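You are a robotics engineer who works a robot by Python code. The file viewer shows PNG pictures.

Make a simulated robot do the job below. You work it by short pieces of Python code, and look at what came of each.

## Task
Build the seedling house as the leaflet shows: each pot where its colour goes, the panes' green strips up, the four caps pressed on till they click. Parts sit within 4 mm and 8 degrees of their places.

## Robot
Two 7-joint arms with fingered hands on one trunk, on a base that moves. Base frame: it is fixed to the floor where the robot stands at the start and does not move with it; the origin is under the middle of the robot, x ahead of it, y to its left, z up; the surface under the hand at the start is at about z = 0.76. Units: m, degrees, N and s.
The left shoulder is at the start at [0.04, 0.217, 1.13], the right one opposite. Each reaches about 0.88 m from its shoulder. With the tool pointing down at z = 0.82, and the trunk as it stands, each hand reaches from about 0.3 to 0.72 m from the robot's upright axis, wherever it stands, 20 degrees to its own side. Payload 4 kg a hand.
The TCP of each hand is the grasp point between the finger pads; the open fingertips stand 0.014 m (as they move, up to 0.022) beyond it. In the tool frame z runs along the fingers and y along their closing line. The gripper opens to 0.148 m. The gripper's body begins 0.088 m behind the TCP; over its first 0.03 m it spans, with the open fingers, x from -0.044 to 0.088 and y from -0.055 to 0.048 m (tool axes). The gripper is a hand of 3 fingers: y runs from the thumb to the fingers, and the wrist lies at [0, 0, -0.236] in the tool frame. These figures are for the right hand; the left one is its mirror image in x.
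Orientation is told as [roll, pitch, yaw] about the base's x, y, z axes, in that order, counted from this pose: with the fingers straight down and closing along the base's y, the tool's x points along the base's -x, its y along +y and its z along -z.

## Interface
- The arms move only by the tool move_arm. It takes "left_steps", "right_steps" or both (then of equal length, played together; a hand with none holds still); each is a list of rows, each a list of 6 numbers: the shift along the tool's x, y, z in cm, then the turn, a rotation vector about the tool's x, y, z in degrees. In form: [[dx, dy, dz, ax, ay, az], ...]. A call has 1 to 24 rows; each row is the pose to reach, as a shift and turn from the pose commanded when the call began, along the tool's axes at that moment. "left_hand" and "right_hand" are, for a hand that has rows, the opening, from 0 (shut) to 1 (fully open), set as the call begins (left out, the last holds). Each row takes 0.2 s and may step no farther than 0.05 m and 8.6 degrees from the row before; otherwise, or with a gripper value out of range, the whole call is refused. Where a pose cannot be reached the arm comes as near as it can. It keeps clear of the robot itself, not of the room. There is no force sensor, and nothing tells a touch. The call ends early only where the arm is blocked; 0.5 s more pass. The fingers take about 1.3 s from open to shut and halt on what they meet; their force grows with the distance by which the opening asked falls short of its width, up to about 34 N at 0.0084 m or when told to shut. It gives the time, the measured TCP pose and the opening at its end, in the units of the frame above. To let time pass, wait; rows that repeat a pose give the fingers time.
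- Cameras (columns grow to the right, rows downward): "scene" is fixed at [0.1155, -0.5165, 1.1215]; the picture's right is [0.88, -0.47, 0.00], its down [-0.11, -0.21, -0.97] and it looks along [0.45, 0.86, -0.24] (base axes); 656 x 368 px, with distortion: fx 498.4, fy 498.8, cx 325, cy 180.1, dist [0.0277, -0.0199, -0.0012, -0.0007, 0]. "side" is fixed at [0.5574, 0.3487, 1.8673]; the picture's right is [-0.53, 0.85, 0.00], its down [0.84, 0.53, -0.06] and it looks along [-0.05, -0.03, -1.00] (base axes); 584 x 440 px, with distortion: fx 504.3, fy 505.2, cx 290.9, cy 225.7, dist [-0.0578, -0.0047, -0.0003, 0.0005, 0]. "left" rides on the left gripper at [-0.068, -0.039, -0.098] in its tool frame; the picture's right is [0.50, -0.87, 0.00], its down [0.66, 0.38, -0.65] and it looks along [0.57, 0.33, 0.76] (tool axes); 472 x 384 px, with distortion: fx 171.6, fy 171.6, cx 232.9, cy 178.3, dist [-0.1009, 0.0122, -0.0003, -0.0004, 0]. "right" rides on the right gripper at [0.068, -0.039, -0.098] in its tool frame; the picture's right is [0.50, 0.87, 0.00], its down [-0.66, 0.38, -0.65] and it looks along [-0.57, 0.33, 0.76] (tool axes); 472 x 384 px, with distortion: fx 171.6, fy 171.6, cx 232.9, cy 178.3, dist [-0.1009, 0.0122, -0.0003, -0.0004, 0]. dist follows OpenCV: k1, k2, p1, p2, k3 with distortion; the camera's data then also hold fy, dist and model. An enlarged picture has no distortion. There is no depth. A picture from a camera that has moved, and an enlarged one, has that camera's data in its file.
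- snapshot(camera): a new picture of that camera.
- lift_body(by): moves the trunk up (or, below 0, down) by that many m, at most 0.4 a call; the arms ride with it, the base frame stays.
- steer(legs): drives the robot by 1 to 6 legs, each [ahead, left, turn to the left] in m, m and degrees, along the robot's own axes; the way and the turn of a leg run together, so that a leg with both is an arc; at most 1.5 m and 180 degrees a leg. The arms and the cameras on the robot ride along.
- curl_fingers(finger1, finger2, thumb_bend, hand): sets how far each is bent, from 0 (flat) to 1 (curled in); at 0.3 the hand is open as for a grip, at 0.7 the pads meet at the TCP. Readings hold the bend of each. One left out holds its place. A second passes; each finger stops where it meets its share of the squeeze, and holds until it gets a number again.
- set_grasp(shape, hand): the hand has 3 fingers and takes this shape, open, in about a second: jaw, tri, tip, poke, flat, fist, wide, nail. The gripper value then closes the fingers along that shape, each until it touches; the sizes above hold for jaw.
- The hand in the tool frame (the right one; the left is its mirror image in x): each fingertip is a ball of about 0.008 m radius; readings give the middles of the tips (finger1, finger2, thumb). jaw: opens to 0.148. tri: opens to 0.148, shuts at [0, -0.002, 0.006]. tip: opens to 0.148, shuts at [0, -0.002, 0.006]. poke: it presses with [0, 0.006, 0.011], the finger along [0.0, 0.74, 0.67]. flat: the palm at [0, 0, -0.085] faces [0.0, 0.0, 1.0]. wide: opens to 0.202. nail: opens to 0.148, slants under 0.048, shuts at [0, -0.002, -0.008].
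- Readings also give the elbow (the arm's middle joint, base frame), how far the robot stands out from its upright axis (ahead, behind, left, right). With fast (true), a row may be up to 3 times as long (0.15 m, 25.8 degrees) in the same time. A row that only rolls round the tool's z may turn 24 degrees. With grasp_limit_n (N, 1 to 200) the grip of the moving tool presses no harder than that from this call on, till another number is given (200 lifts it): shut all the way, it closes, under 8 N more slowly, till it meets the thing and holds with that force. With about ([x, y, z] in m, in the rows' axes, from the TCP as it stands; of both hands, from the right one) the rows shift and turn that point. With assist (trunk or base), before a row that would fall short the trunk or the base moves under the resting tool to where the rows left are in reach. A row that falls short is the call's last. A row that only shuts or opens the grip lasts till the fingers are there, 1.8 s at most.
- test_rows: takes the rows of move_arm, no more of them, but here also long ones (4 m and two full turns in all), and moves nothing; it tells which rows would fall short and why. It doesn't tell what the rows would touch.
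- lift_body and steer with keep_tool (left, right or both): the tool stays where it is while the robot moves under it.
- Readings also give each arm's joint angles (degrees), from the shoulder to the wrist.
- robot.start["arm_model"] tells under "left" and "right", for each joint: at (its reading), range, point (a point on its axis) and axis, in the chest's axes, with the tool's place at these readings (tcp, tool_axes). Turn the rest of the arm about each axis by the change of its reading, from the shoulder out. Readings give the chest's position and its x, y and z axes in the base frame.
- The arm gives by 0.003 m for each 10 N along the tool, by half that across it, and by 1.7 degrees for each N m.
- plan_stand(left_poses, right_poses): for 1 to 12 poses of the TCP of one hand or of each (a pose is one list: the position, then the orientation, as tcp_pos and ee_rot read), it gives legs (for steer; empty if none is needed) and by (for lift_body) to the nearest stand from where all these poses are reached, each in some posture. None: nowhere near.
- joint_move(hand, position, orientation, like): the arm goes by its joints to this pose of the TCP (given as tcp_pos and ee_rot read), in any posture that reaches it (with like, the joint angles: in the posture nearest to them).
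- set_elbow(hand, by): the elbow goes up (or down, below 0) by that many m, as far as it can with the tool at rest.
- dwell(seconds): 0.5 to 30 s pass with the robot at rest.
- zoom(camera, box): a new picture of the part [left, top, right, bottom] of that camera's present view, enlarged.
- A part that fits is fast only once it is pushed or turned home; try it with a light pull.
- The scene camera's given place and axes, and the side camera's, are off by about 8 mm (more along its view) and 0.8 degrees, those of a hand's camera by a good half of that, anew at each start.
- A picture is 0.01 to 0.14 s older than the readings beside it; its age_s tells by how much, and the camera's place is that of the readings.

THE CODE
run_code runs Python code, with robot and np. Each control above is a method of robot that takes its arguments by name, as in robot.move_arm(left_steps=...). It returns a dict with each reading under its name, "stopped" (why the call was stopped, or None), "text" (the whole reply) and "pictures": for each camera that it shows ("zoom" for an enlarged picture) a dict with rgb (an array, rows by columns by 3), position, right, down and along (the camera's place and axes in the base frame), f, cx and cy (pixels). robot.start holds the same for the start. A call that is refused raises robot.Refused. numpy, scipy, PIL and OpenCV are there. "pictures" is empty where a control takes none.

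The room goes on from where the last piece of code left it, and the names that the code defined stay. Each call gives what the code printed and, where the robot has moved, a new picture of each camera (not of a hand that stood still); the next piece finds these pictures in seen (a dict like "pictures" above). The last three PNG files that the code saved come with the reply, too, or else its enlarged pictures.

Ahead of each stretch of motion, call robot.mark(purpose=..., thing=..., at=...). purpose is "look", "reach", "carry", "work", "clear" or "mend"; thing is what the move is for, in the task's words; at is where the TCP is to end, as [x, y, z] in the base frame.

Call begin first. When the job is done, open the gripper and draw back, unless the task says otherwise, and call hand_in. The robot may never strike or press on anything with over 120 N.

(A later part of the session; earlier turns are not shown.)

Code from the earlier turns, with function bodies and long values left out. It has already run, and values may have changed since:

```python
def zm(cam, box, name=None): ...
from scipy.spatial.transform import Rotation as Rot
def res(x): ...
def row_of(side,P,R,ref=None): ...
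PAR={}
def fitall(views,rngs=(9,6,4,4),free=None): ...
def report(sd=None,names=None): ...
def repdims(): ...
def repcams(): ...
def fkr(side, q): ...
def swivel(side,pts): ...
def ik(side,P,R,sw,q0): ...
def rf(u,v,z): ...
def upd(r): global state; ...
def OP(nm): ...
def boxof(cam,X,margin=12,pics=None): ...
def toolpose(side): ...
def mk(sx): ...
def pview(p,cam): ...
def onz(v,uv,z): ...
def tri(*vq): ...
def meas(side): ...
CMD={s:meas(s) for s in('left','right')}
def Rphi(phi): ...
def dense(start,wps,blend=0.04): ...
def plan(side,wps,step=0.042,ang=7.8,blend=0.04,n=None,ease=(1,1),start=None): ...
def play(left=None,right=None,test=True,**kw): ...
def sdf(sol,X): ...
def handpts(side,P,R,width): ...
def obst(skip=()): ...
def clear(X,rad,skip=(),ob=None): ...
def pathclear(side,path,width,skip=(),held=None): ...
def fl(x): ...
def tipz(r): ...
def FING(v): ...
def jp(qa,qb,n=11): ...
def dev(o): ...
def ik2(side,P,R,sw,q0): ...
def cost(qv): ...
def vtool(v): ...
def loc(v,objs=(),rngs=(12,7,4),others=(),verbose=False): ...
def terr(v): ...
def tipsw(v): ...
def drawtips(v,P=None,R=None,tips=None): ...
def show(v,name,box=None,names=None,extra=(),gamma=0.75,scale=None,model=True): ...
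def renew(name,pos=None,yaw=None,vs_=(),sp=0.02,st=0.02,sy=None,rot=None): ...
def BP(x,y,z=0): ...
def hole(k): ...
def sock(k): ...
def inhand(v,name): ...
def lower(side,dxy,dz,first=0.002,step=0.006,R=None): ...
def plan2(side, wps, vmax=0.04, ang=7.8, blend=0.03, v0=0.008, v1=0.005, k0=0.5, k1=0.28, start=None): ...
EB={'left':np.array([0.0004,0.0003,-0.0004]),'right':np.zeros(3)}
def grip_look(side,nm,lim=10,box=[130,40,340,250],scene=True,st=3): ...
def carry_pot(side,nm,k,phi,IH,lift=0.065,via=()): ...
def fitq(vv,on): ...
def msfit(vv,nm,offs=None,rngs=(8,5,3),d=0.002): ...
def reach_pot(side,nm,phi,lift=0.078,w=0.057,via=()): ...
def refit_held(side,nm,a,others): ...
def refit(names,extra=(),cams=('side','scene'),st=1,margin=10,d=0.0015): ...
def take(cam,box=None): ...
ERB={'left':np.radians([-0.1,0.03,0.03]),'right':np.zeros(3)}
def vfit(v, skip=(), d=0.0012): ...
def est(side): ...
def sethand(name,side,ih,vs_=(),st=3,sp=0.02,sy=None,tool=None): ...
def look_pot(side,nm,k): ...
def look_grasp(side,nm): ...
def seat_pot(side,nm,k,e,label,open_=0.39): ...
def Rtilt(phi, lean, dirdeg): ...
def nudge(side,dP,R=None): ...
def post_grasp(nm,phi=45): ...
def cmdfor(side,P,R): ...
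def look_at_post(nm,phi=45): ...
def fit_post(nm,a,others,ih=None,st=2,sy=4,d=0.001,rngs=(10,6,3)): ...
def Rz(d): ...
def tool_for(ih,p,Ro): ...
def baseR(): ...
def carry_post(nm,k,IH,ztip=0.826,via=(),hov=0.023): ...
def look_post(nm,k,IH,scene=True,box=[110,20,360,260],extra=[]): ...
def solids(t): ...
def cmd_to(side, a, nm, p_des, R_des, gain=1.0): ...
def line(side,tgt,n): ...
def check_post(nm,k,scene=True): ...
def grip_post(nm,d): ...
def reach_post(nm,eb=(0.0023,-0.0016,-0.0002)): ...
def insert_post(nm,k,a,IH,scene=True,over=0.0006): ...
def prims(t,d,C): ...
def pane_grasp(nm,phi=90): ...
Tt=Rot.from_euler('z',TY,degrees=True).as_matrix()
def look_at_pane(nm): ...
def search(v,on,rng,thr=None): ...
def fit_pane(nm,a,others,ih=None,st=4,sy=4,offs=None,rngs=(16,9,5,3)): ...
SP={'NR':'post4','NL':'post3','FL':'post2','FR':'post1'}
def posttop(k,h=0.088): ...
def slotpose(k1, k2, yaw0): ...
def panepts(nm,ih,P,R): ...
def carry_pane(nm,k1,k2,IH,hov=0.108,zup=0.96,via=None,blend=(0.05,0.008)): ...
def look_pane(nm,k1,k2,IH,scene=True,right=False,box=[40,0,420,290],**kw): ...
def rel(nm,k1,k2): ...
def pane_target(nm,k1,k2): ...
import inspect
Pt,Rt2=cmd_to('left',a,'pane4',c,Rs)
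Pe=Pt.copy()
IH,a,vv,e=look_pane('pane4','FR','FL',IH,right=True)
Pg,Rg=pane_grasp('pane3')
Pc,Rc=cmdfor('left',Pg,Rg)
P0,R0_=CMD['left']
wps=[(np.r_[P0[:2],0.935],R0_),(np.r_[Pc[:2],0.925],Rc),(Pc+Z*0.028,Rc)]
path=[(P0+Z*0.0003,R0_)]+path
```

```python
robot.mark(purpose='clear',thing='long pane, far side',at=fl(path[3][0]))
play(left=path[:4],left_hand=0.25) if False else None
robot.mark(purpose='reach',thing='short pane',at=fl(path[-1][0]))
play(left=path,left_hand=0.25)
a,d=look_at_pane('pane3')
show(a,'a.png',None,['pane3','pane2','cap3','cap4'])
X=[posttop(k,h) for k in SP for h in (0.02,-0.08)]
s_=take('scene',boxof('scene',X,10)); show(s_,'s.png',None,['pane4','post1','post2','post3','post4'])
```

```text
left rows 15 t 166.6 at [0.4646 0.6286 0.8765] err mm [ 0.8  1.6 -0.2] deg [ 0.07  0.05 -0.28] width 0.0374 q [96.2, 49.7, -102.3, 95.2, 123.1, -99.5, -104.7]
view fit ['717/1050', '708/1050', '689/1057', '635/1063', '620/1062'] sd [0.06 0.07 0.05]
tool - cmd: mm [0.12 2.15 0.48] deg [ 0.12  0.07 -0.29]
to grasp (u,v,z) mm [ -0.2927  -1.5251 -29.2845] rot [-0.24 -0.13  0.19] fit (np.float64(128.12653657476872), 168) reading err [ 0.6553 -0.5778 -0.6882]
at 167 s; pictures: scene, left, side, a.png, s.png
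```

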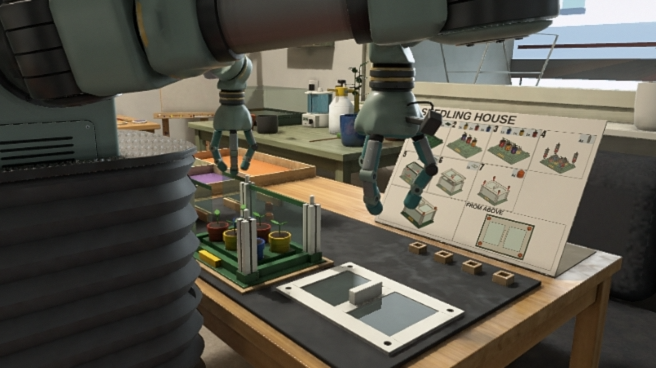

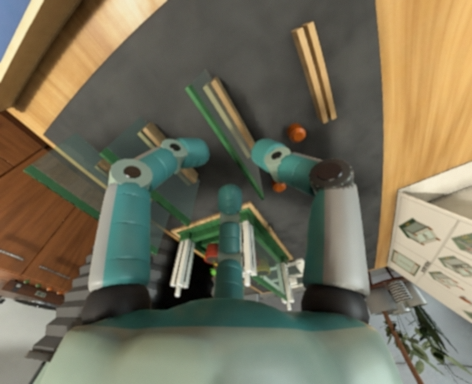

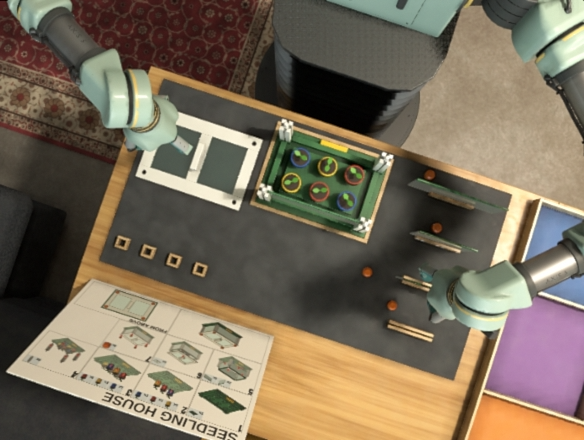

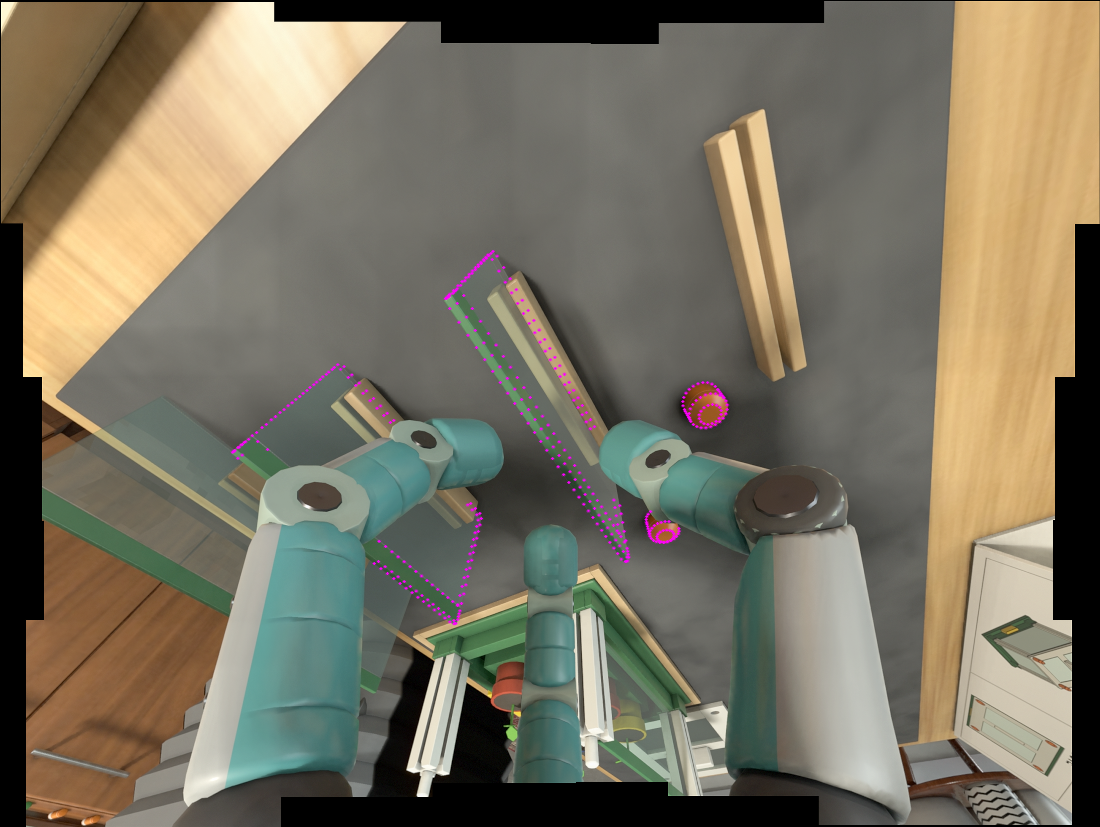

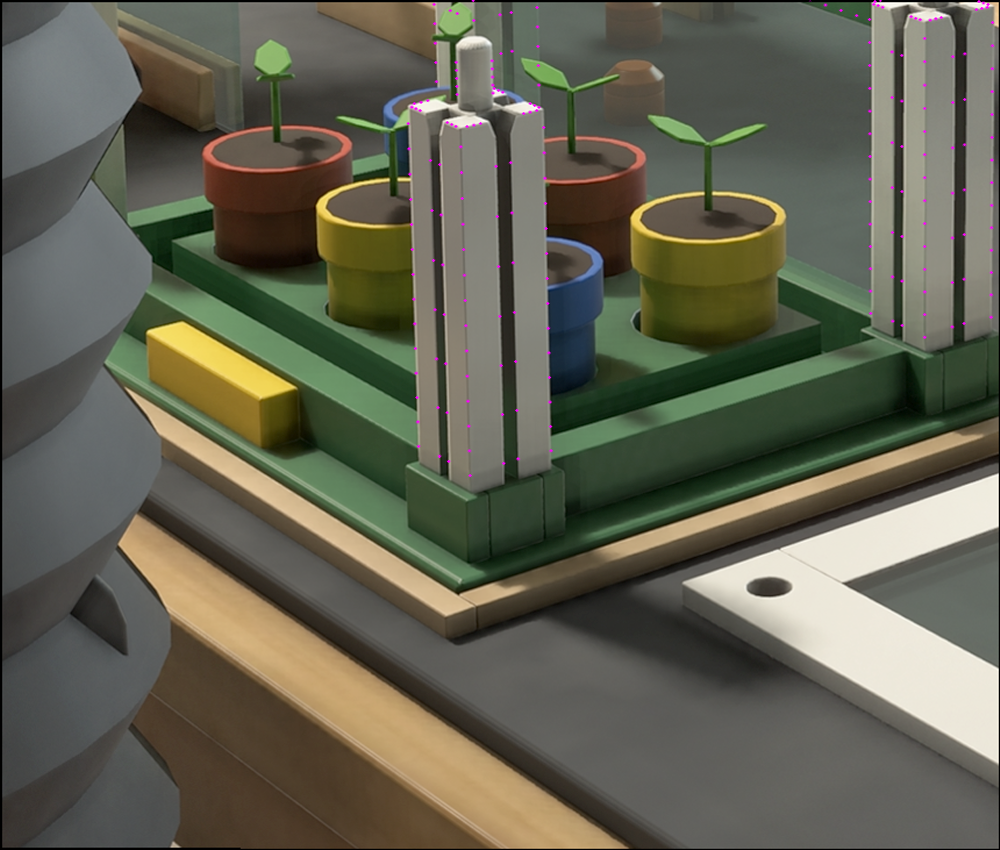

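```python
dd=d.copy(); dd[:2]*=0.5
path=lower('left',dd,-d[2]-0.0004,first=0.005,step=0.009)
print([p[0].round(4) for p in path])
robot.mark(purpose='reach',thing='short pane',at=fl(path[-1][0]))
play(left=path)
play(left=[CMD['left']],left_hand=0.03,grasp_limit_n=20)
a=take('left',[40,0,420,290]); vfit(a,['pane3']); e=terr(a)
IH=fit_pane('pane3',a,[])
show(a,'a.png',None,['pane3','pane2','cap3','cap4'])
```

```text
[array([0.4639, 0.6262, 0.8717]), array([0.4639, 0.6262, 0.8638]), array([0.4639, 0.6262, 0.8558]), array([0.4639, 0.6262, 0.8478])]
left rows 4 t 167.9 at [0.4661 0.6271 0.8464] err mm [ 2.2  0.8 -1.4] deg [ 0.07  0.07 -0.14] width 0.0374 q [92.2, 49.2, -101.8, 94.4, 119.0, -96.4, -105.9]
left rows 1 t 169.4 at [0.466  0.6269 0.8462] err mm [ 2.2  0.7 -1.6] deg [ 0.07  0.07 -0.16] width 0.0095 q [92.2, 49.2, -101.8, 94.4, 119.0, -96.4, -105.9]
view fit ['454/729', '453/729', '446/729', '440/729', '401/731'] sd [0.1  0.08 0.05]
tool - cmd: mm [ 1.42  1.72 -1.36] deg [ 0.12  0.07 -0.22]
pane3 fit ['117/147', '110/155', '108/149', '105/151', '80/144', '74/149', '64/149']
pane3  [0.4685 0.6289 0.8548] uv [0.6039 0.5003] tilt [-1.24  1.72] yaw 14.02 ('sd', array([0.12, 0.07, 0.27]))
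  sd ang [0.18 0.1  0.09] in hand: grip point [ 0.0083 -2.9057  3.6699] up axis [-1.07 -1.89] yaw in hand 0.48
at 169 s; pictures: scene, left, side, a.png
```

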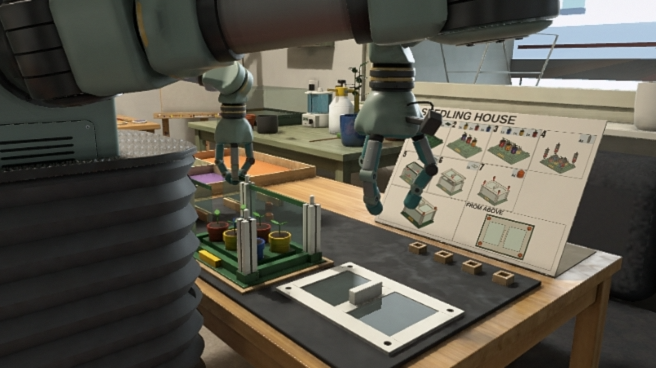

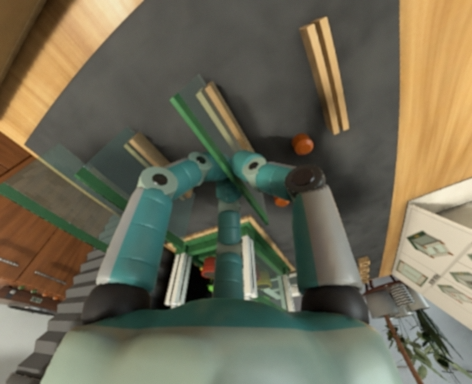

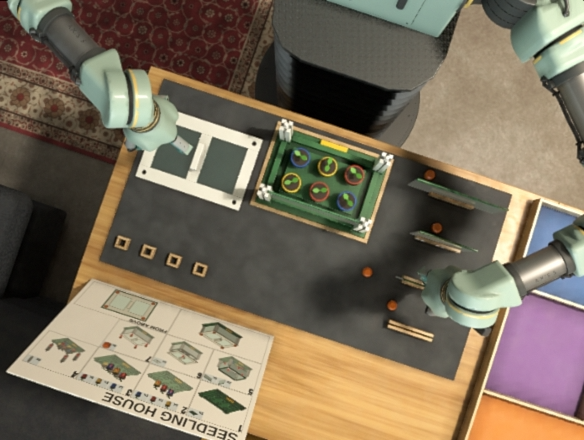

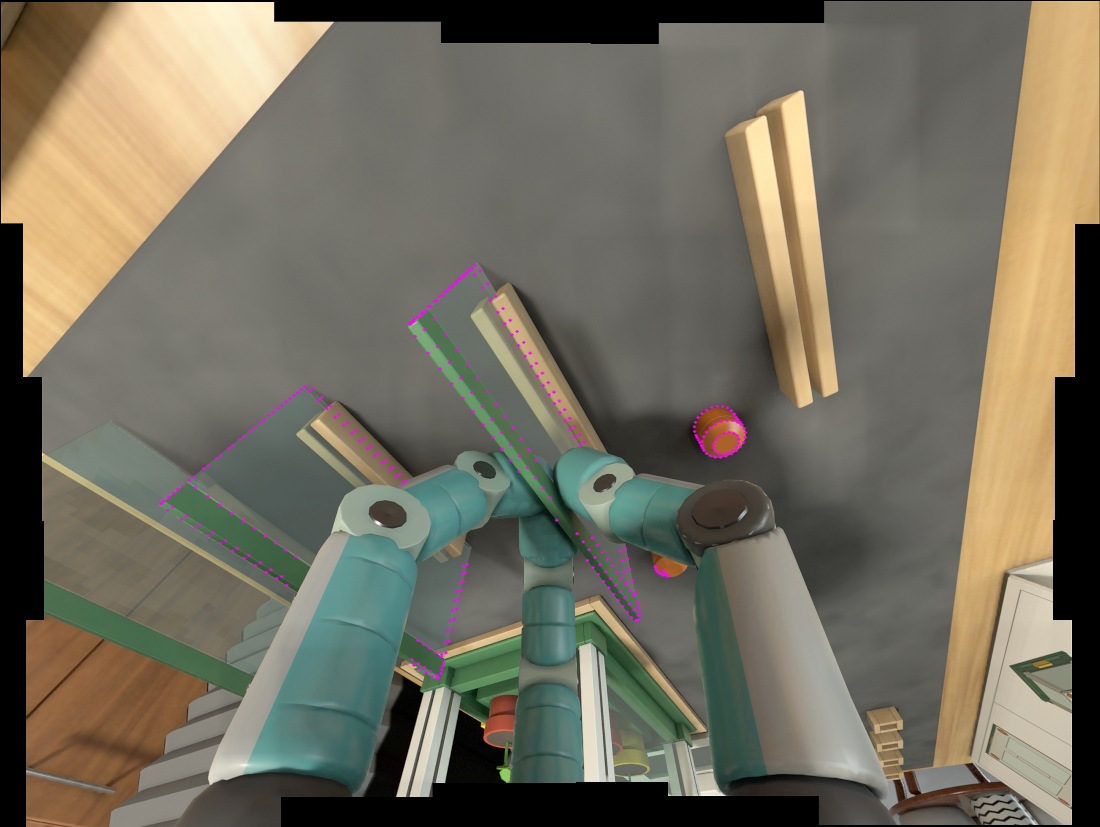

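```python
path,tg=carry_pane('pane3','FR','NR',IH,zup=1.0,blend=(0.07,0.008))
print([ (Tt.T@p[0]).round(3) for p in path])
rows=[row_of('left',P,R) for P,R in path]
print(robot.test_rows(left_steps=rows)['text'] if len(rows)<=24 else len(rows))
print(pathclear('left',path,0.01,['pane3']))
```

```text
rows 20 pane clear (0.0041, 'post4') [0.0515, 0.0528, 0.063, 0.0901, 0.098, 0.093, 0.0836, 0.0682, 0.0531, 0.0318, 0.0203, 0.0346, 0.0338, 0.0329, 0.0321, 0.0301, 0.0193, 0.0162, 0.0112, 0.0041]
[array([0.599, 0.499, 0.857]), array([0.599, 0.499, 0.872]), array([0.599, 0.499, 0.897]), array([0.599, 0.499, 0.935]), array([0.595, 0.488, 0.975]), array([0.587, 0.466, 0.993]), array([0.579, 0.445, 0.998]), array([0.568, 0.414, 0.998]), array([0.555, 0.38 , 0.997]), array([0.543, 0.346, 0.997]), array([0.531, 0.312, 0.996]), array([0.518, 0.279, 0.995]), array([0.506, 0.245, 0.994]), array([0.494, 0.211, 0.994]), array([0.481, 0.178, 0.993]), array([0.471, 0.151, 0.992]), array([0.464, 0.132, 0.992]), array([0.459, 0.118, 0.991]), array([0.457, 0.111, 0.986]), array([0.457, 0.111, 0.979])]
every row is in reach
left fingertips at the last pose, as now bent (base frame): [[0.414, 0.211, 0.976], [0.424, 0.214, 0.976], [0.416, 0.225, 0.976]]
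(0.0538, 'rack3')
at 169 s; pictures: scene, side
```

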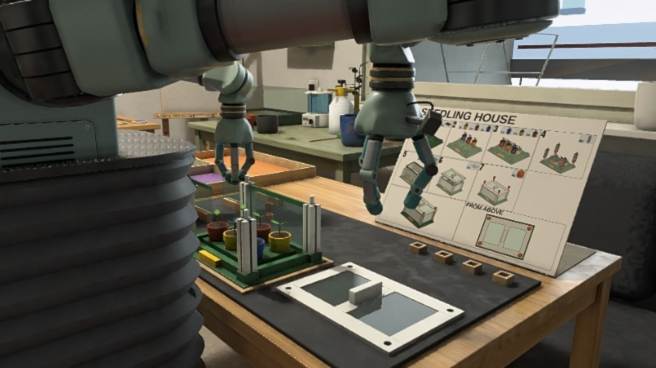

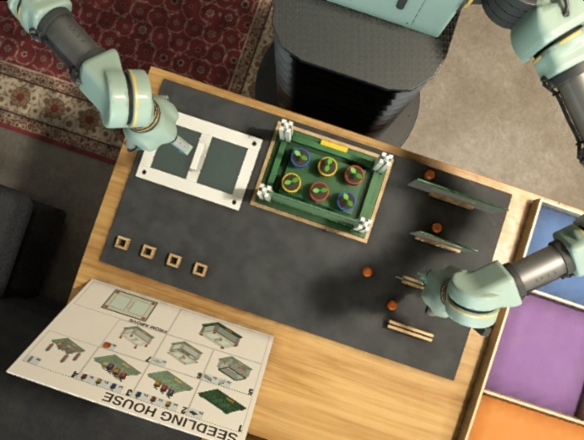

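```python
robot.mark(purpose='carry',thing='short pane, right side',at=fl(tg))
play(left=path)
IH,a,vv,e=look_pane('pane3','FR','NR',IH,right=True)
show(vv[0],'s.png',None,['pane3','post1','post4'])
show(vv[1],'r.png',None,['pane3','post1','post4'])
show(a,'a.png',None,['pane3','post1','post4'])
```

```text
left rows 20 t 173.9 at [0.4186 0.2157 0.9787] err mm [ 1.  -0.5 -0.6] deg [-0.22  0.26 -0.03] width 0.0088 q [128.1, -6.4, -118.0, 99.9, 149.4, -71.4, 13.9]
view fit ['768/1136', '737/1148', '708/1146', '474/1118', '377/1108'] sd [0.16 0.14 0.26]
view fit ['808/1185', '448/1193', '424/1189', '389/1190', '338/1208'] sd [0.07 0.11 0.06]
tool - cmd: mm [-0.11 -2.13 -0.21] deg [-0.18  0.15 -0.05]
pane3 fit ['260/377', '235/384', '233/380', '213/379', '209/377', '195/378', '177/374']
pane3  [0.4172 0.2173 0.9874] uv [0.4568 0.1124] tilt [-0.39  0.91] yaw 103.55 ('sd', array([0.06, 0.04, 0.04]))
  sd ang [0.05 0.05 0.05] in hand: grip point [ 0.3598 -3.0195  3.7869] up axis [-0.3  -2.05] yaw in hand 0.21
  end -1 bottom corner (across,along,above mouth) [-2.89  1.92 19.42] top corner [ -2.65   0.42 107.41]
  end 1 bottom corner (across,along,above mouth) [-2.46  1.91 21.55] top corner [ -2.22   0.4  109.53]
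at 174 s; pictures: scene, left, side, s.png, r.png, a.png
```

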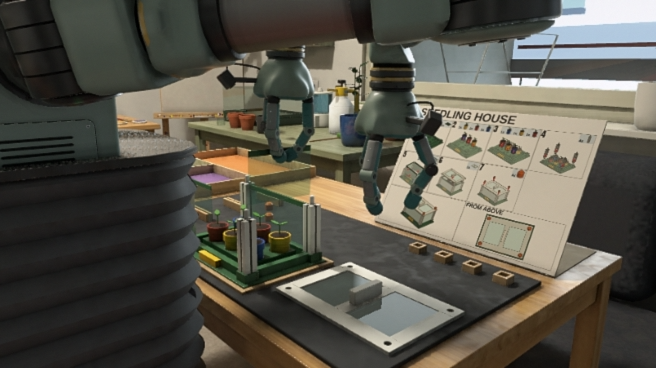

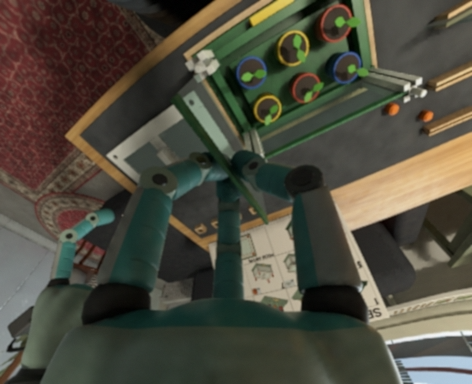

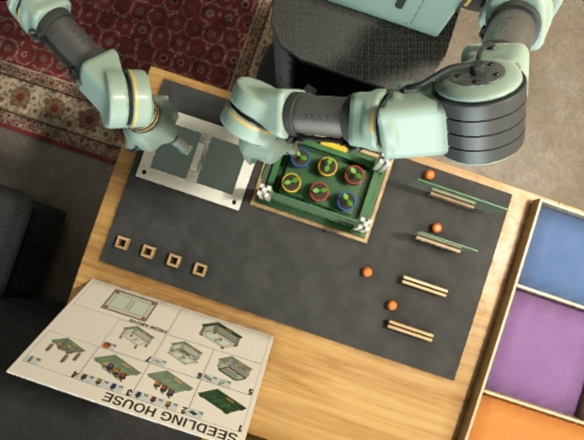

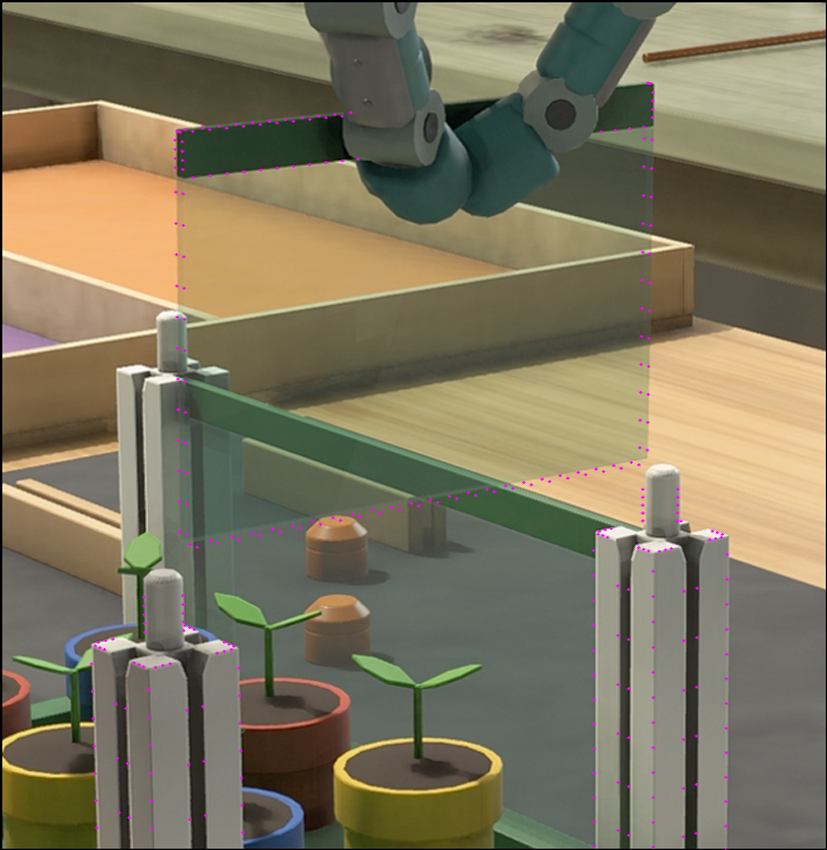

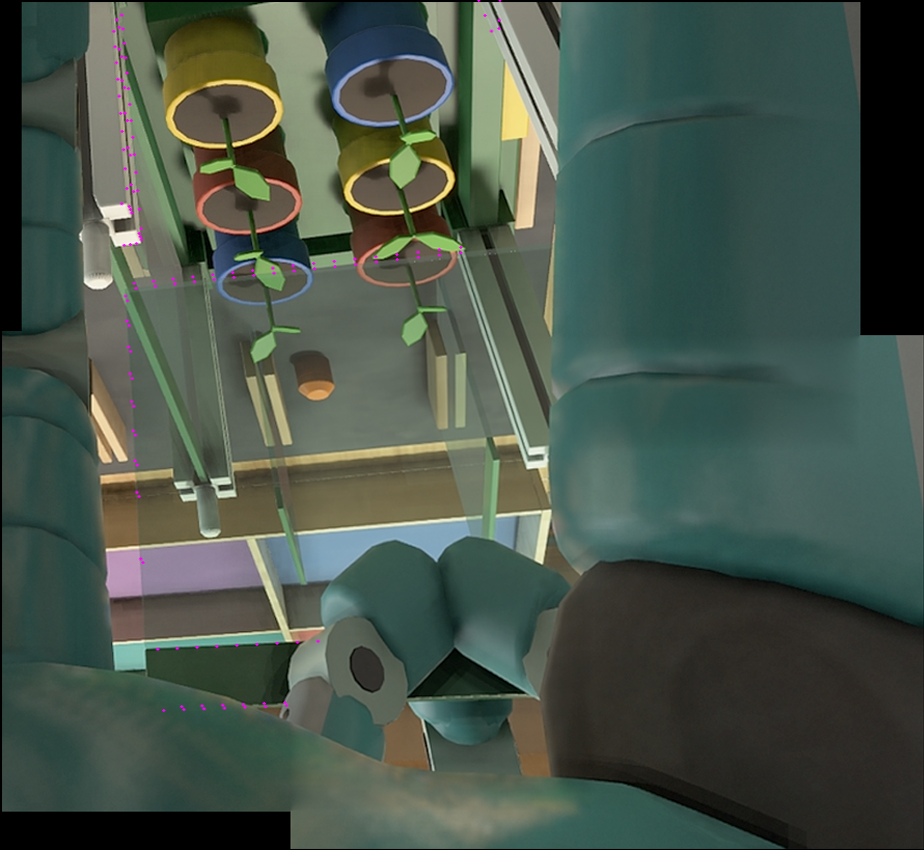

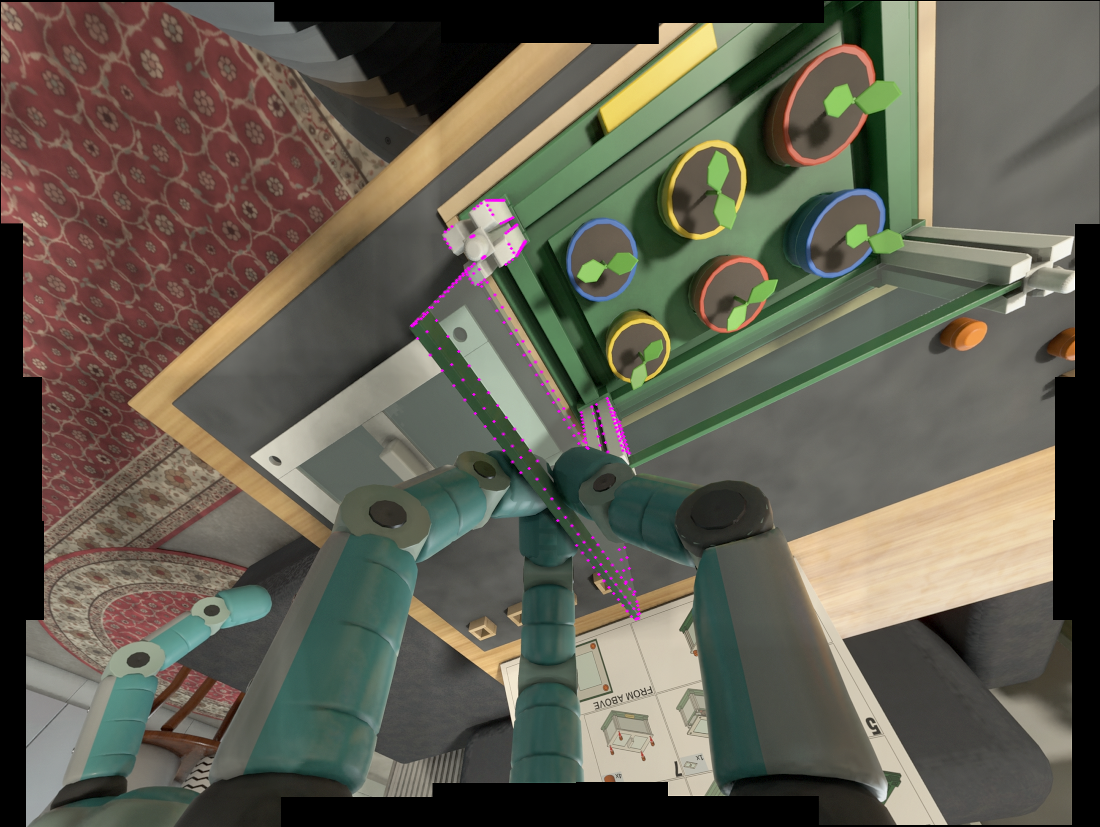

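```python
def refit_posts(names,vv):
    for nm in names:
        old=PAR[CUR[nm]].copy()
        renew(nm,vs_=vv,st=2,sy=3,sp=0.0015,rot=old[3:5])
        sd=msfit(vv,nm,offs=[np.zeros(6)],rngs=(6,4,3)); report(sd,[nm])
k0={k:posttop(k).copy() for k in SP}
refit_posts(['post1','post4'],[a]+vv)
for k in SP: print(k,'top moved',Tt.T@(posttop(k)-k0[k])*1000,'vs socket',Tt.T@(posttop(k)-sock(k))*1000)
rel('pane3','FR','NR')
```

```text
post1 fit ['146/189']
post1  [0.4834 0.2359 0.7914] uv [0.5255 0.1149] tilt [ 0.26 -0.16] yaw 13.13 ('sd', array([0.13, 0.12, 0.12]))
post4 fit ['85/91']
post4  [0.3514 0.2033 0.7914] uv [0.3895 0.1145] tilt [-0.11 -0.1 ] yaw 14.60 ('sd', array([0.24, 0.5 , 0.1 ]))
NR top moved [-0.098  -0.105   0.0869] vs socket [ 0.3715  0.2363 88.4573]
NL top moved [0. 0. 0.] vs socket [ 0.201  -0.2903 88.2175]
FL top moved [0. 0. 0.] vs socket [-0.3756 -0.3918 88.4934]
FR top moved [ 0.2862 -0.4057  0.155 ] vs socket [-0.1584  0.1013 88.5243]
  end -1 bottom corner (across,along,above mouth) [-2.5   2.01 19.42] top corner [ -2.26   0.51 107.41]
  end 1 bottom corner (across,along,above mouth) [-2.35  1.99 21.55] top corner [ -2.1    0.49 109.53]
at 174 s; pictures: none, as the robot has not moved
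```

```python
c,Rs=pane_target('pane3','FR','NR'); Pt,Rt=cmd_to('left',a,'pane3',c+Z*0.092,Rs)
P0,R0_=CMD['left']; print((Pt-P0)*1000,Rot.from_matrix(Rt@R0_.T).as_rotvec(degrees=True))
dxy=(Pt-P0); dxy[1]-=0.0004
path=lower('left',dxy,P0[2]-Pt[2],first=0.003,step=0.005,R=Rt)
robot.mark(purpose='carry',thing='short pane, right side',at=fl(path[-1][0]))
play(left=path)
IH,a,vv,e=look_pane('pane3','FR','NR',IH,right=True)
show(vv[0],'s.png',None,['pane3','post1','post4'])
show(a,'a.png',None,['pane3','post1','post4'])
```

```text
[  0.1074   2.2898 -16.4864] [ 0.3889 -0.9147  0.0708]
left rows 4 t 175.1 at [0.4179 0.217  0.9621] err mm [ 0.2 -1.  -0.6] deg [-0.09  0.29 -0.18] width 0.0088 q [127.1, -7.0, -119.1, 101.6, 145.8, -68.8, 15.3]
view fit ['743/1101', '710/1091', '620/1087', '461/1058', '353/1063'] sd [0.16 0.14 0.25]
view fit ['770/1122', '769/1122', '764/1121', '360/1122', '318/1110'] sd [0.07 0.1  0.05]
tool - cmd: mm [-1.34 -2.04 -0.16] deg [ 0.    0.2  -0.15]
pane3 fit ['238/375', '230/377', '223/374', '220/376', '212/371', '169/367', '162/372']
pane3  [0.4159 0.2192 0.9711] uv [0.4559 0.1146] tilt [0.12 0.03] yaw 103.50 ('sd', array([0.06, 0.04, 0.05]))
  sd ang [0.05 0.05 0.05] in hand: grip point [ 0.3111 -3.0692  3.6252] up axis [-0.31 -2.1 ] yaw in hand 0.18
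  end -1 bottom corner (across,along,above mouth) [0.08 1.31 4.22] top corner [-0.12  1.32 92.22]
  end 1 bottom corner (across,along,above mouth) [0.34 1.31 4.22] top corner [ 0.14  1.32 92.22]
at 175 s; pictures: scene, left, side, s.png, a.png
```

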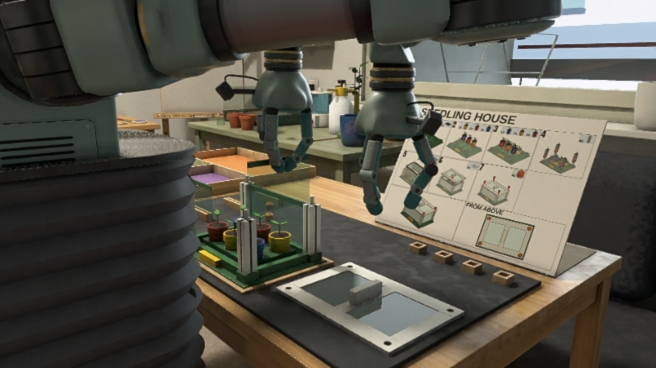

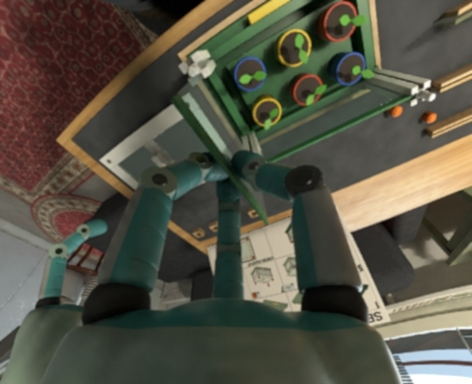

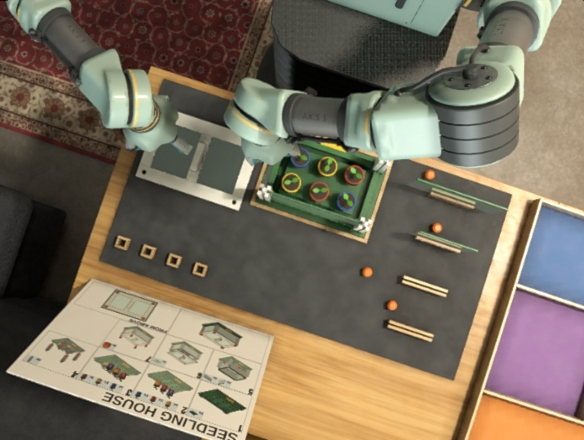

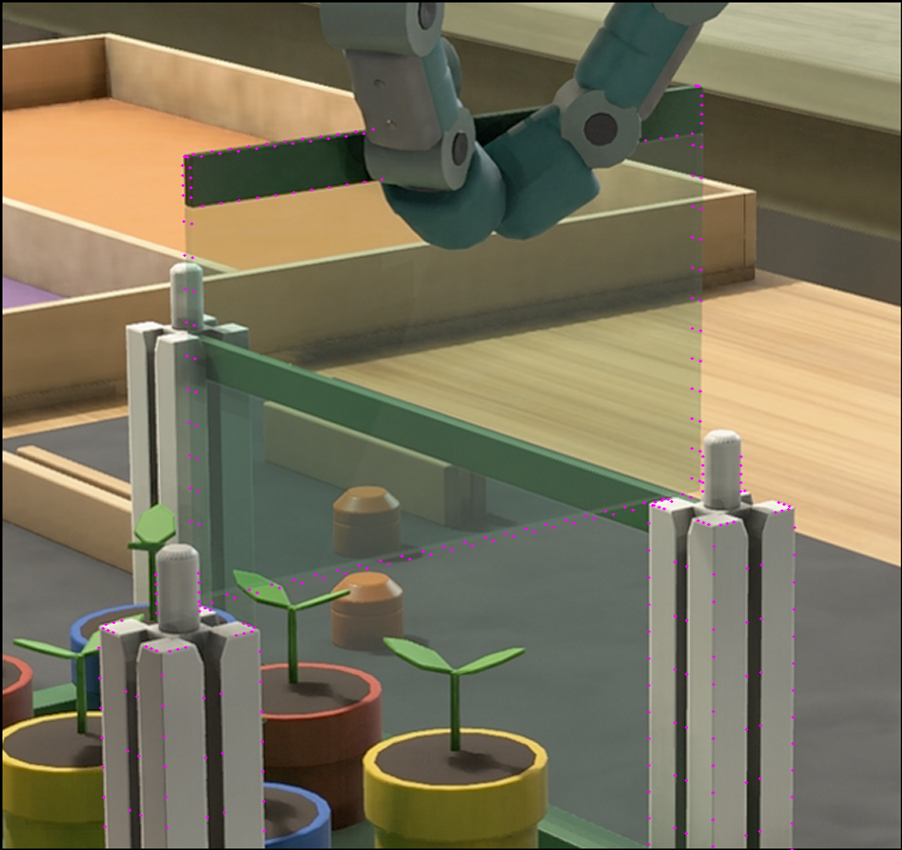

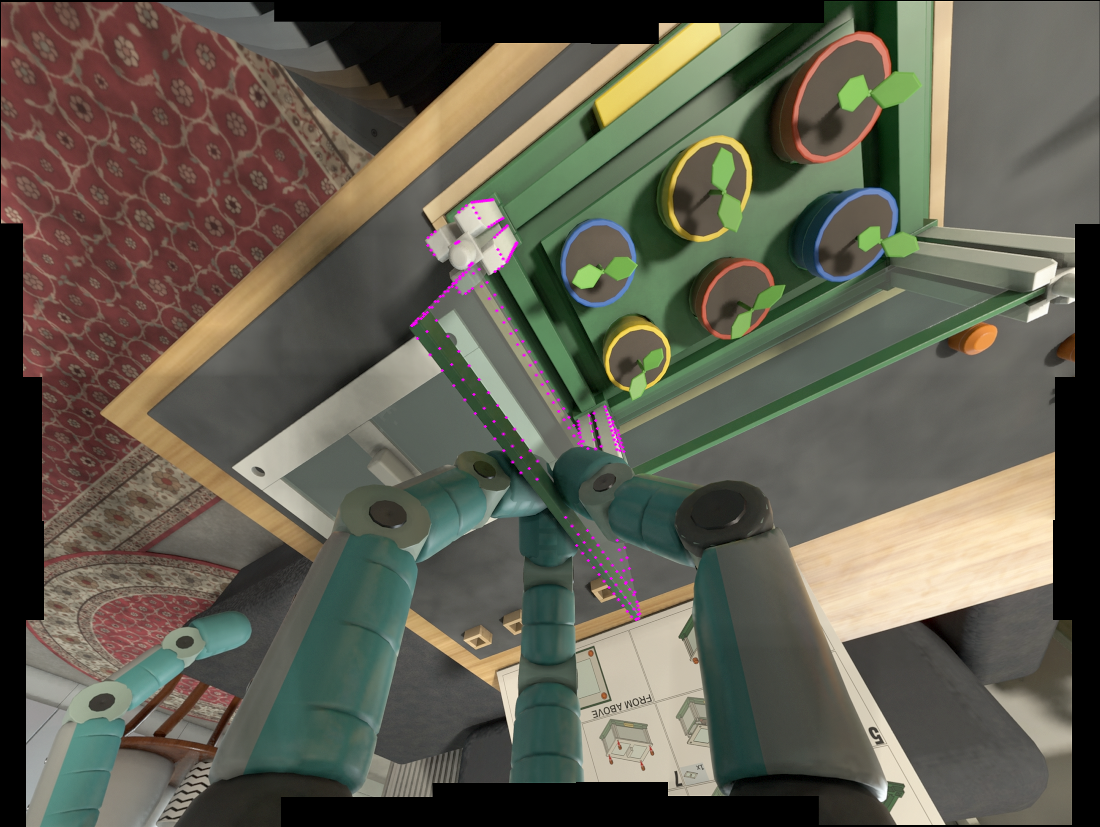

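```python
c,Rs=pane_target('pane3','FR','NR'); Pt,Rt=cmd_to('left',a,'pane3',c+Z*0.077,Rs)
P0,R0_=CMD['left']; print((Pt-P0)*1000,Rot.from_matrix(Rt@R0_.T).as_rotvec(degrees=True))
path=lower('left',(Pt-P0)*0.9,P0[2]-Pt[2],first=0.0012,step=0.0036,R=Rt)
robot.mark(purpose='carry',thing='short pane, right side',at=fl(path[-1][0]-Z*0.077))
play(left=path)
IH,a,vv,e=look_pane('pane3','FR','NR',IH,right=True)
show(vv[0],'s.png',None,['pane3','post1','post4'])
show(a,'a.png',None,['pane3','post1','post4'])
```

```text
[  1.2931   0.2791 -15.2134] [-0.1244 -0.0292  0.12  ]
left rows 5 t 176.4 at [0.4179 0.2179 0.9483] err mm [-1.  -0.4  0.7] deg [ 0.04  0.3  -0.28] width 0.0088 q [125.7, -7.3, -120.1, 102.0, 143.6, -67.3, 15.8]
view fit ['650/969', '607/957', '485/952', '386/938', '320/952'] sd [0.17 0.16 0.28]
view fit ['716/1035', '714/1035', '713/1034', '340/1029', '307/1033'] sd [0.07 0.1  0.05]
tool - cmd: mm [-1.68 -0.87  0.94] deg [ 0.09  0.24 -0.26]
pane3 fit ['228/352', '205/346', '205/346', '203/346', '194/351', '194/346', '188/342']
pane3  [0.4165 0.2205 0.9568] uv [0.4569 0.1157] tilt [1.54 0.59] yaw 103.35 ('sd', array([0.05, 0.04, 0.05]))
  sd ang [0.06 0.06 0.05] in hand: grip point [ 0.0377 -3.2972  3.7795] up axis [-0.11 -0.56] yaw in hand 0.02
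  end -1 bottom corner (across,along,above mouth) [  3.35   0.74 -10.25] top corner [ 0.83  0.41 77.72]
  end 1 bottom corner (across,along,above mouth) [ 3.93  0.74 -9.77] top corner [ 1.41  0.41 78.19]
at 176 s; pictures: scene, left, side, s.png, a.png
```

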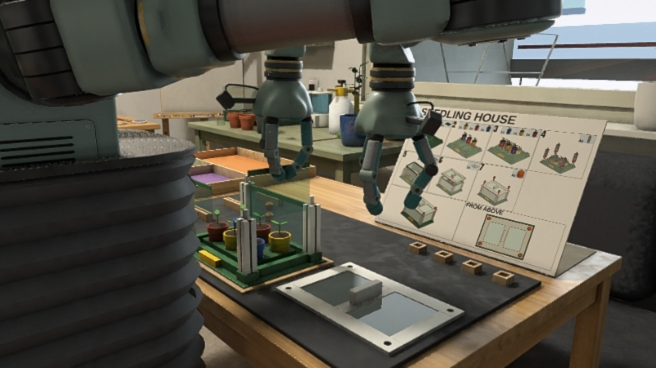

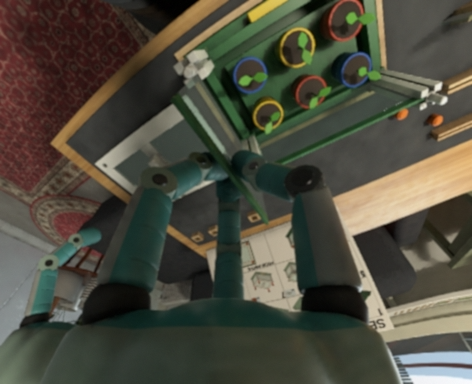

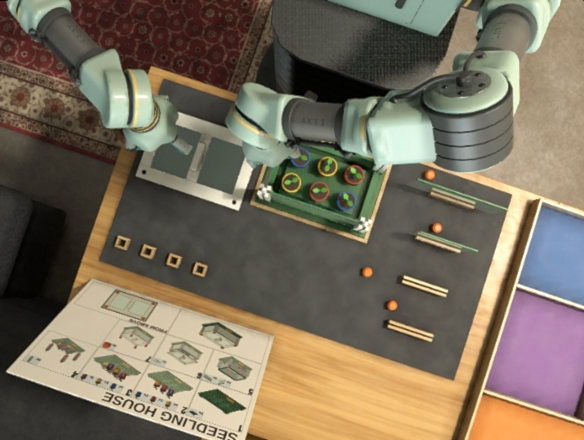

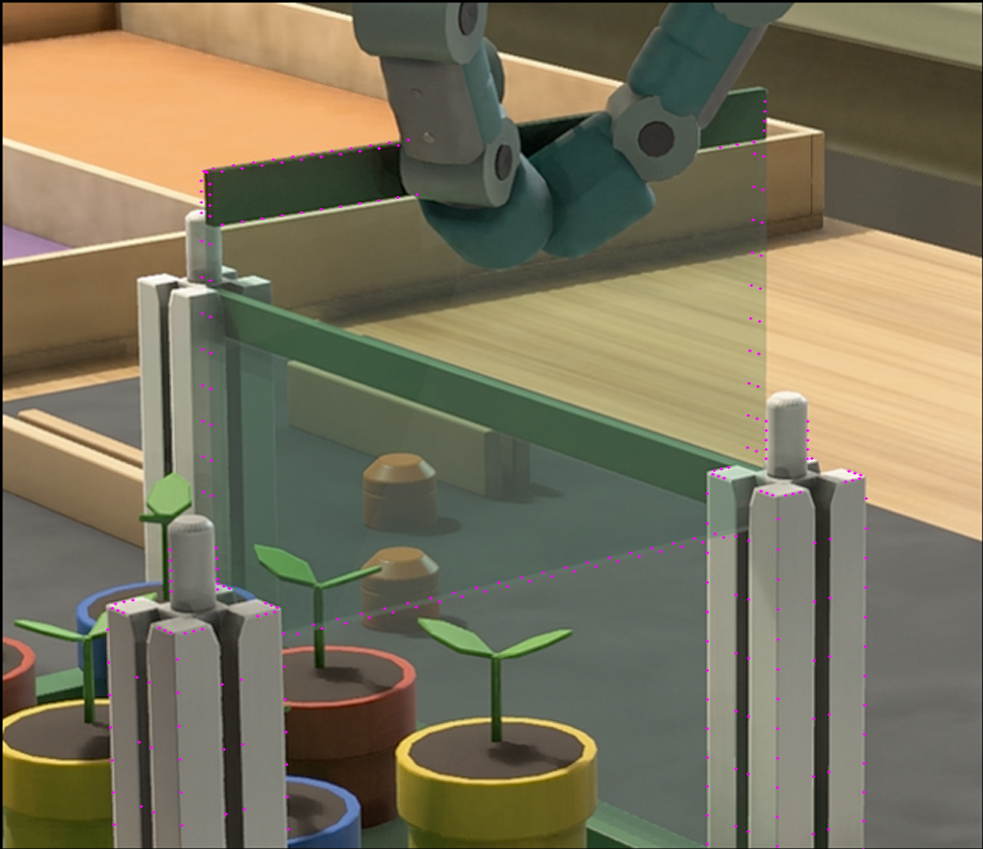

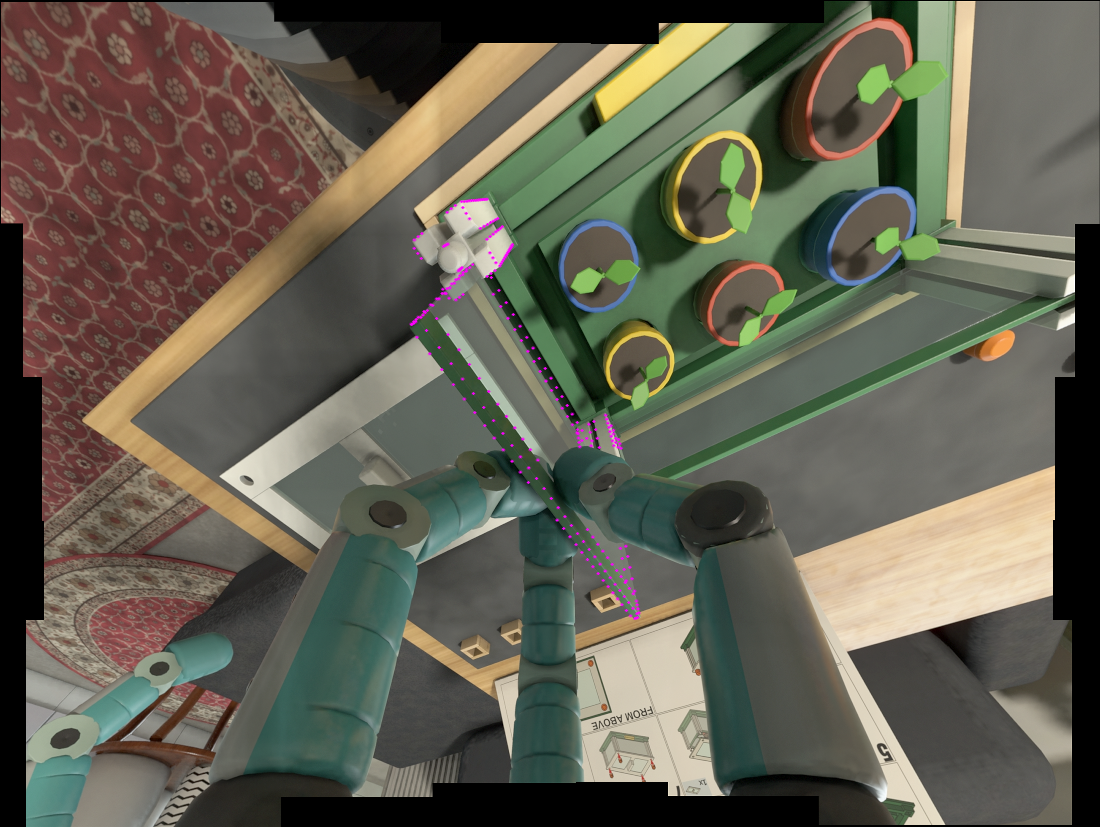

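```python
IHbad=IH
# previous in-hand pose: rebuild from the printed values via the earlier object
names=[k for k in PAR if k.startswith('pane3')]; print(names[-4:])
zm('scene',boxof('scene',[posttop('FR',0.11),posttop('FR',0.06)],12),'z1.png')
zm('left',boxof('left',[posttop('NR',0.09),posttop('NR',0.07)],30),'z2.png')
```

```text
[]
at 176 s; pictures: z1.png, z2.png
```

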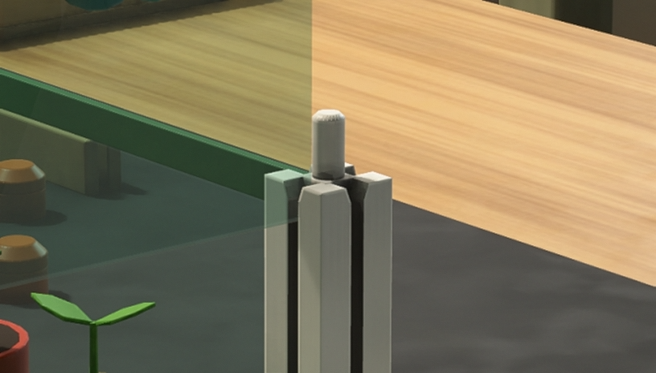

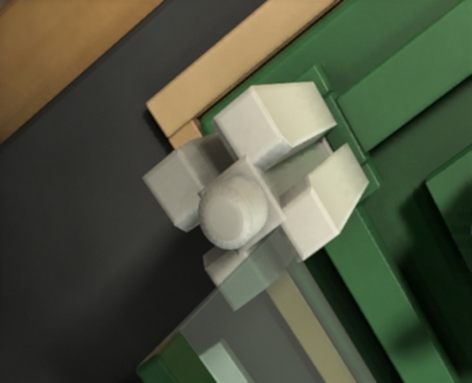

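```python
p,Ro=opose(PAR[CUR['pane3']]); l=Ro[:,1]
offs=[np.r_[0,0,0,l[:2]*np.radians(s),0] for s in (1.2,1.6,2.0,-1.2,-1.6,-2.0)]
for s in (1.6,-1.6):
    x0=PAR[CUR['pane3']].copy()
    ih=fit_pane('pane3',a,vv,IHbad,offs=[np.r_[0,0,0,l[:2]*np.radians(s),0]],rngs=(4,3,3)); rel('pane3','FR','NR')
    globals()['ih%d'%(s>0)]=ih
```

```text
pane3 fit ['206/345']
pane3  [0.4166 0.2207 0.957 ] uv [0.457 0.116] tilt [-0.33 -0.11] yaw 103.52 ('sd', array([0.06, 0.04, 0.05]))
  sd ang [0.06 0.06 0.05] in hand: grip point [ 0.189  -3.1041  3.6005] up axis [-0.36 -2.54] yaw in hand 0.20
  end -1 bottom corner (across,along,above mouth) [ 0.69  0.27 -9.84] top corner [ 1.23  0.31 78.16]
  end 1 bottom corner (across,along,above mouth) [ 0.91  0.27 -9.9 ] top corner [ 1.45  0.31 78.1 ]
pane3 fit ['188/360']
pane3  [0.4165 0.2205 0.957 ] uv [0.4568 0.1158] tilt [2.7  0.85] yaw 103.44 ('sd', array([0.05, 0.05, 0.05]))
  sd ang [0.06 0.06 0.05] in hand: grip point [-0.034  -3.6083  3.6136] up axis [-0.12  0.63] yaw in hand 0.11
  end -1 bottom corner (across,along,above mouth) [ 5.33  0.78 -9.99] top corner [ 0.99  0.49 77.9 ]
  end 1 bottom corner (across,along,above mouth) [ 5.71  0.78 -9.55] top corner [ 1.37  0.48 78.34]
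at 176 s; pictures: none, as the robot has not moved
```

```python
IH=fit_pane('pane3',a,vv,ih1,offs=[np.zeros(6)],rngs=(3,3)); rel('pane3','FR','NR')
c,Rs=pane_target('pane3','FR','NR'); Pt,Rt=cmd_to('left',a,'pane3',c,Rs)
P0,R0_=CMD['left']; print((Pt-P0)*1000,Rot.from_matrix(Rt@R0_.T).as_rotvec(degrees=True))
Pe=Pt-Z*0.0002
path=plan2('left',[(np.r_[Pe[:2],P0[2]-0.012],Rt),(Pe,Rt)],blend=0.002,vmax=0.016,v0=0.005,k0=0.5,v1=0.0025,k1=0.4)
print(len(path),[round(p[0][2],4) for p in path]); print(pathclear('left',path,0.004,['pane3']))
robot.mark(purpose='carry',thing='short pane, right side',at=fl(Pe))
play(left=path)
IH,a,vv,e=look_pane('pane3','FR','NR',IH,right=True,rngs=(5,3,3))
show(vv[0],'s.png',None,['pane3','post1','post4'])
show(a,'a.png',None,['pane3','post1','post4'])
```

```text
pane3 fit ['216/344']
pane3  [0.4166 0.2207 0.957 ] uv [0.457 0.116] tilt [-0.47 -0.12] yaw 103.57 ('sd', array([0.06, 0.04, 0.05]))
  sd ang [0.06 0.06 0.05] in hand: grip point [ 0.2012 -3.1049  3.5947] up axis [-0.34 -2.68] yaw in hand 0.25
  end -1 bottom corner (across,along,above mouth) [ 0.57  0.29 -9.86] top corner [ 1.32  0.29 78.14]
  end 1 bottom corner (across,along,above mouth) [ 0.67  0.29 -9.87] top corner [ 1.42  0.29 78.13]
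[  0.593   -1.1895 -78.1628] [0.469  0.1186 0.0459]
9 [np.float64(0.9417), np.float64(0.9323), np.float64(0.9182), np.float64(0.9033), np.float64(0.8907), np.float64(0.8821), np.float64(0.8762), np.float64(0.8721), np.float64(0.8692)]
(0.0181, 'post1')
left rows 9 t 178.7 at [0.4187 0.2171 0.8691] err mm [-0.7  0.  -0.1] deg [-0.19 -0.08  0.14] width 0.0088 q [116.4, -10.1, -124.5, 102.5, 130.4, -61.4, 21.8]
view fit ['235/330', '234/327', '226/328', '144/334', '108/322'] sd [0.31 0.32 0.3 ]
view fit ['521/856', '314/837', '292/831', '268/830', '205/837'] sd [0.06 0.08 0.04]
tool - cmd: mm [-1.95 -0.75  0.21] deg [-0.05 -0.07  0.14]
pane3 fit ['89/98', '89/98', '89/98', '76/99', '61/97', '56/102', '56/102']
pane3  [0.4169 0.2196 0.8779] uv [0.457  0.1148] tilt [ 0.03 -0.01] yaw 103.82 ('sd', array([4.86, 1.19, 0.08]))
  sd ang [0.54 0.17 0.07] in hand: grip point [ 0.1477 -3.146   3.63  ] up axis [-0.09 -2.45] yaw in hand 0.04
  end -1 bottom corner (across,along,above mouth) [  0.47   0.26 -88.95] top corner [ 0.42  0.29 -0.95]
  end 1 bottom corner (across,along,above mouth) [  0.03   0.26 -88.99] top corner [-0.01  0.29 -0.99]
at 179 s; pictures: scene, left, side, s.png, a.png
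```

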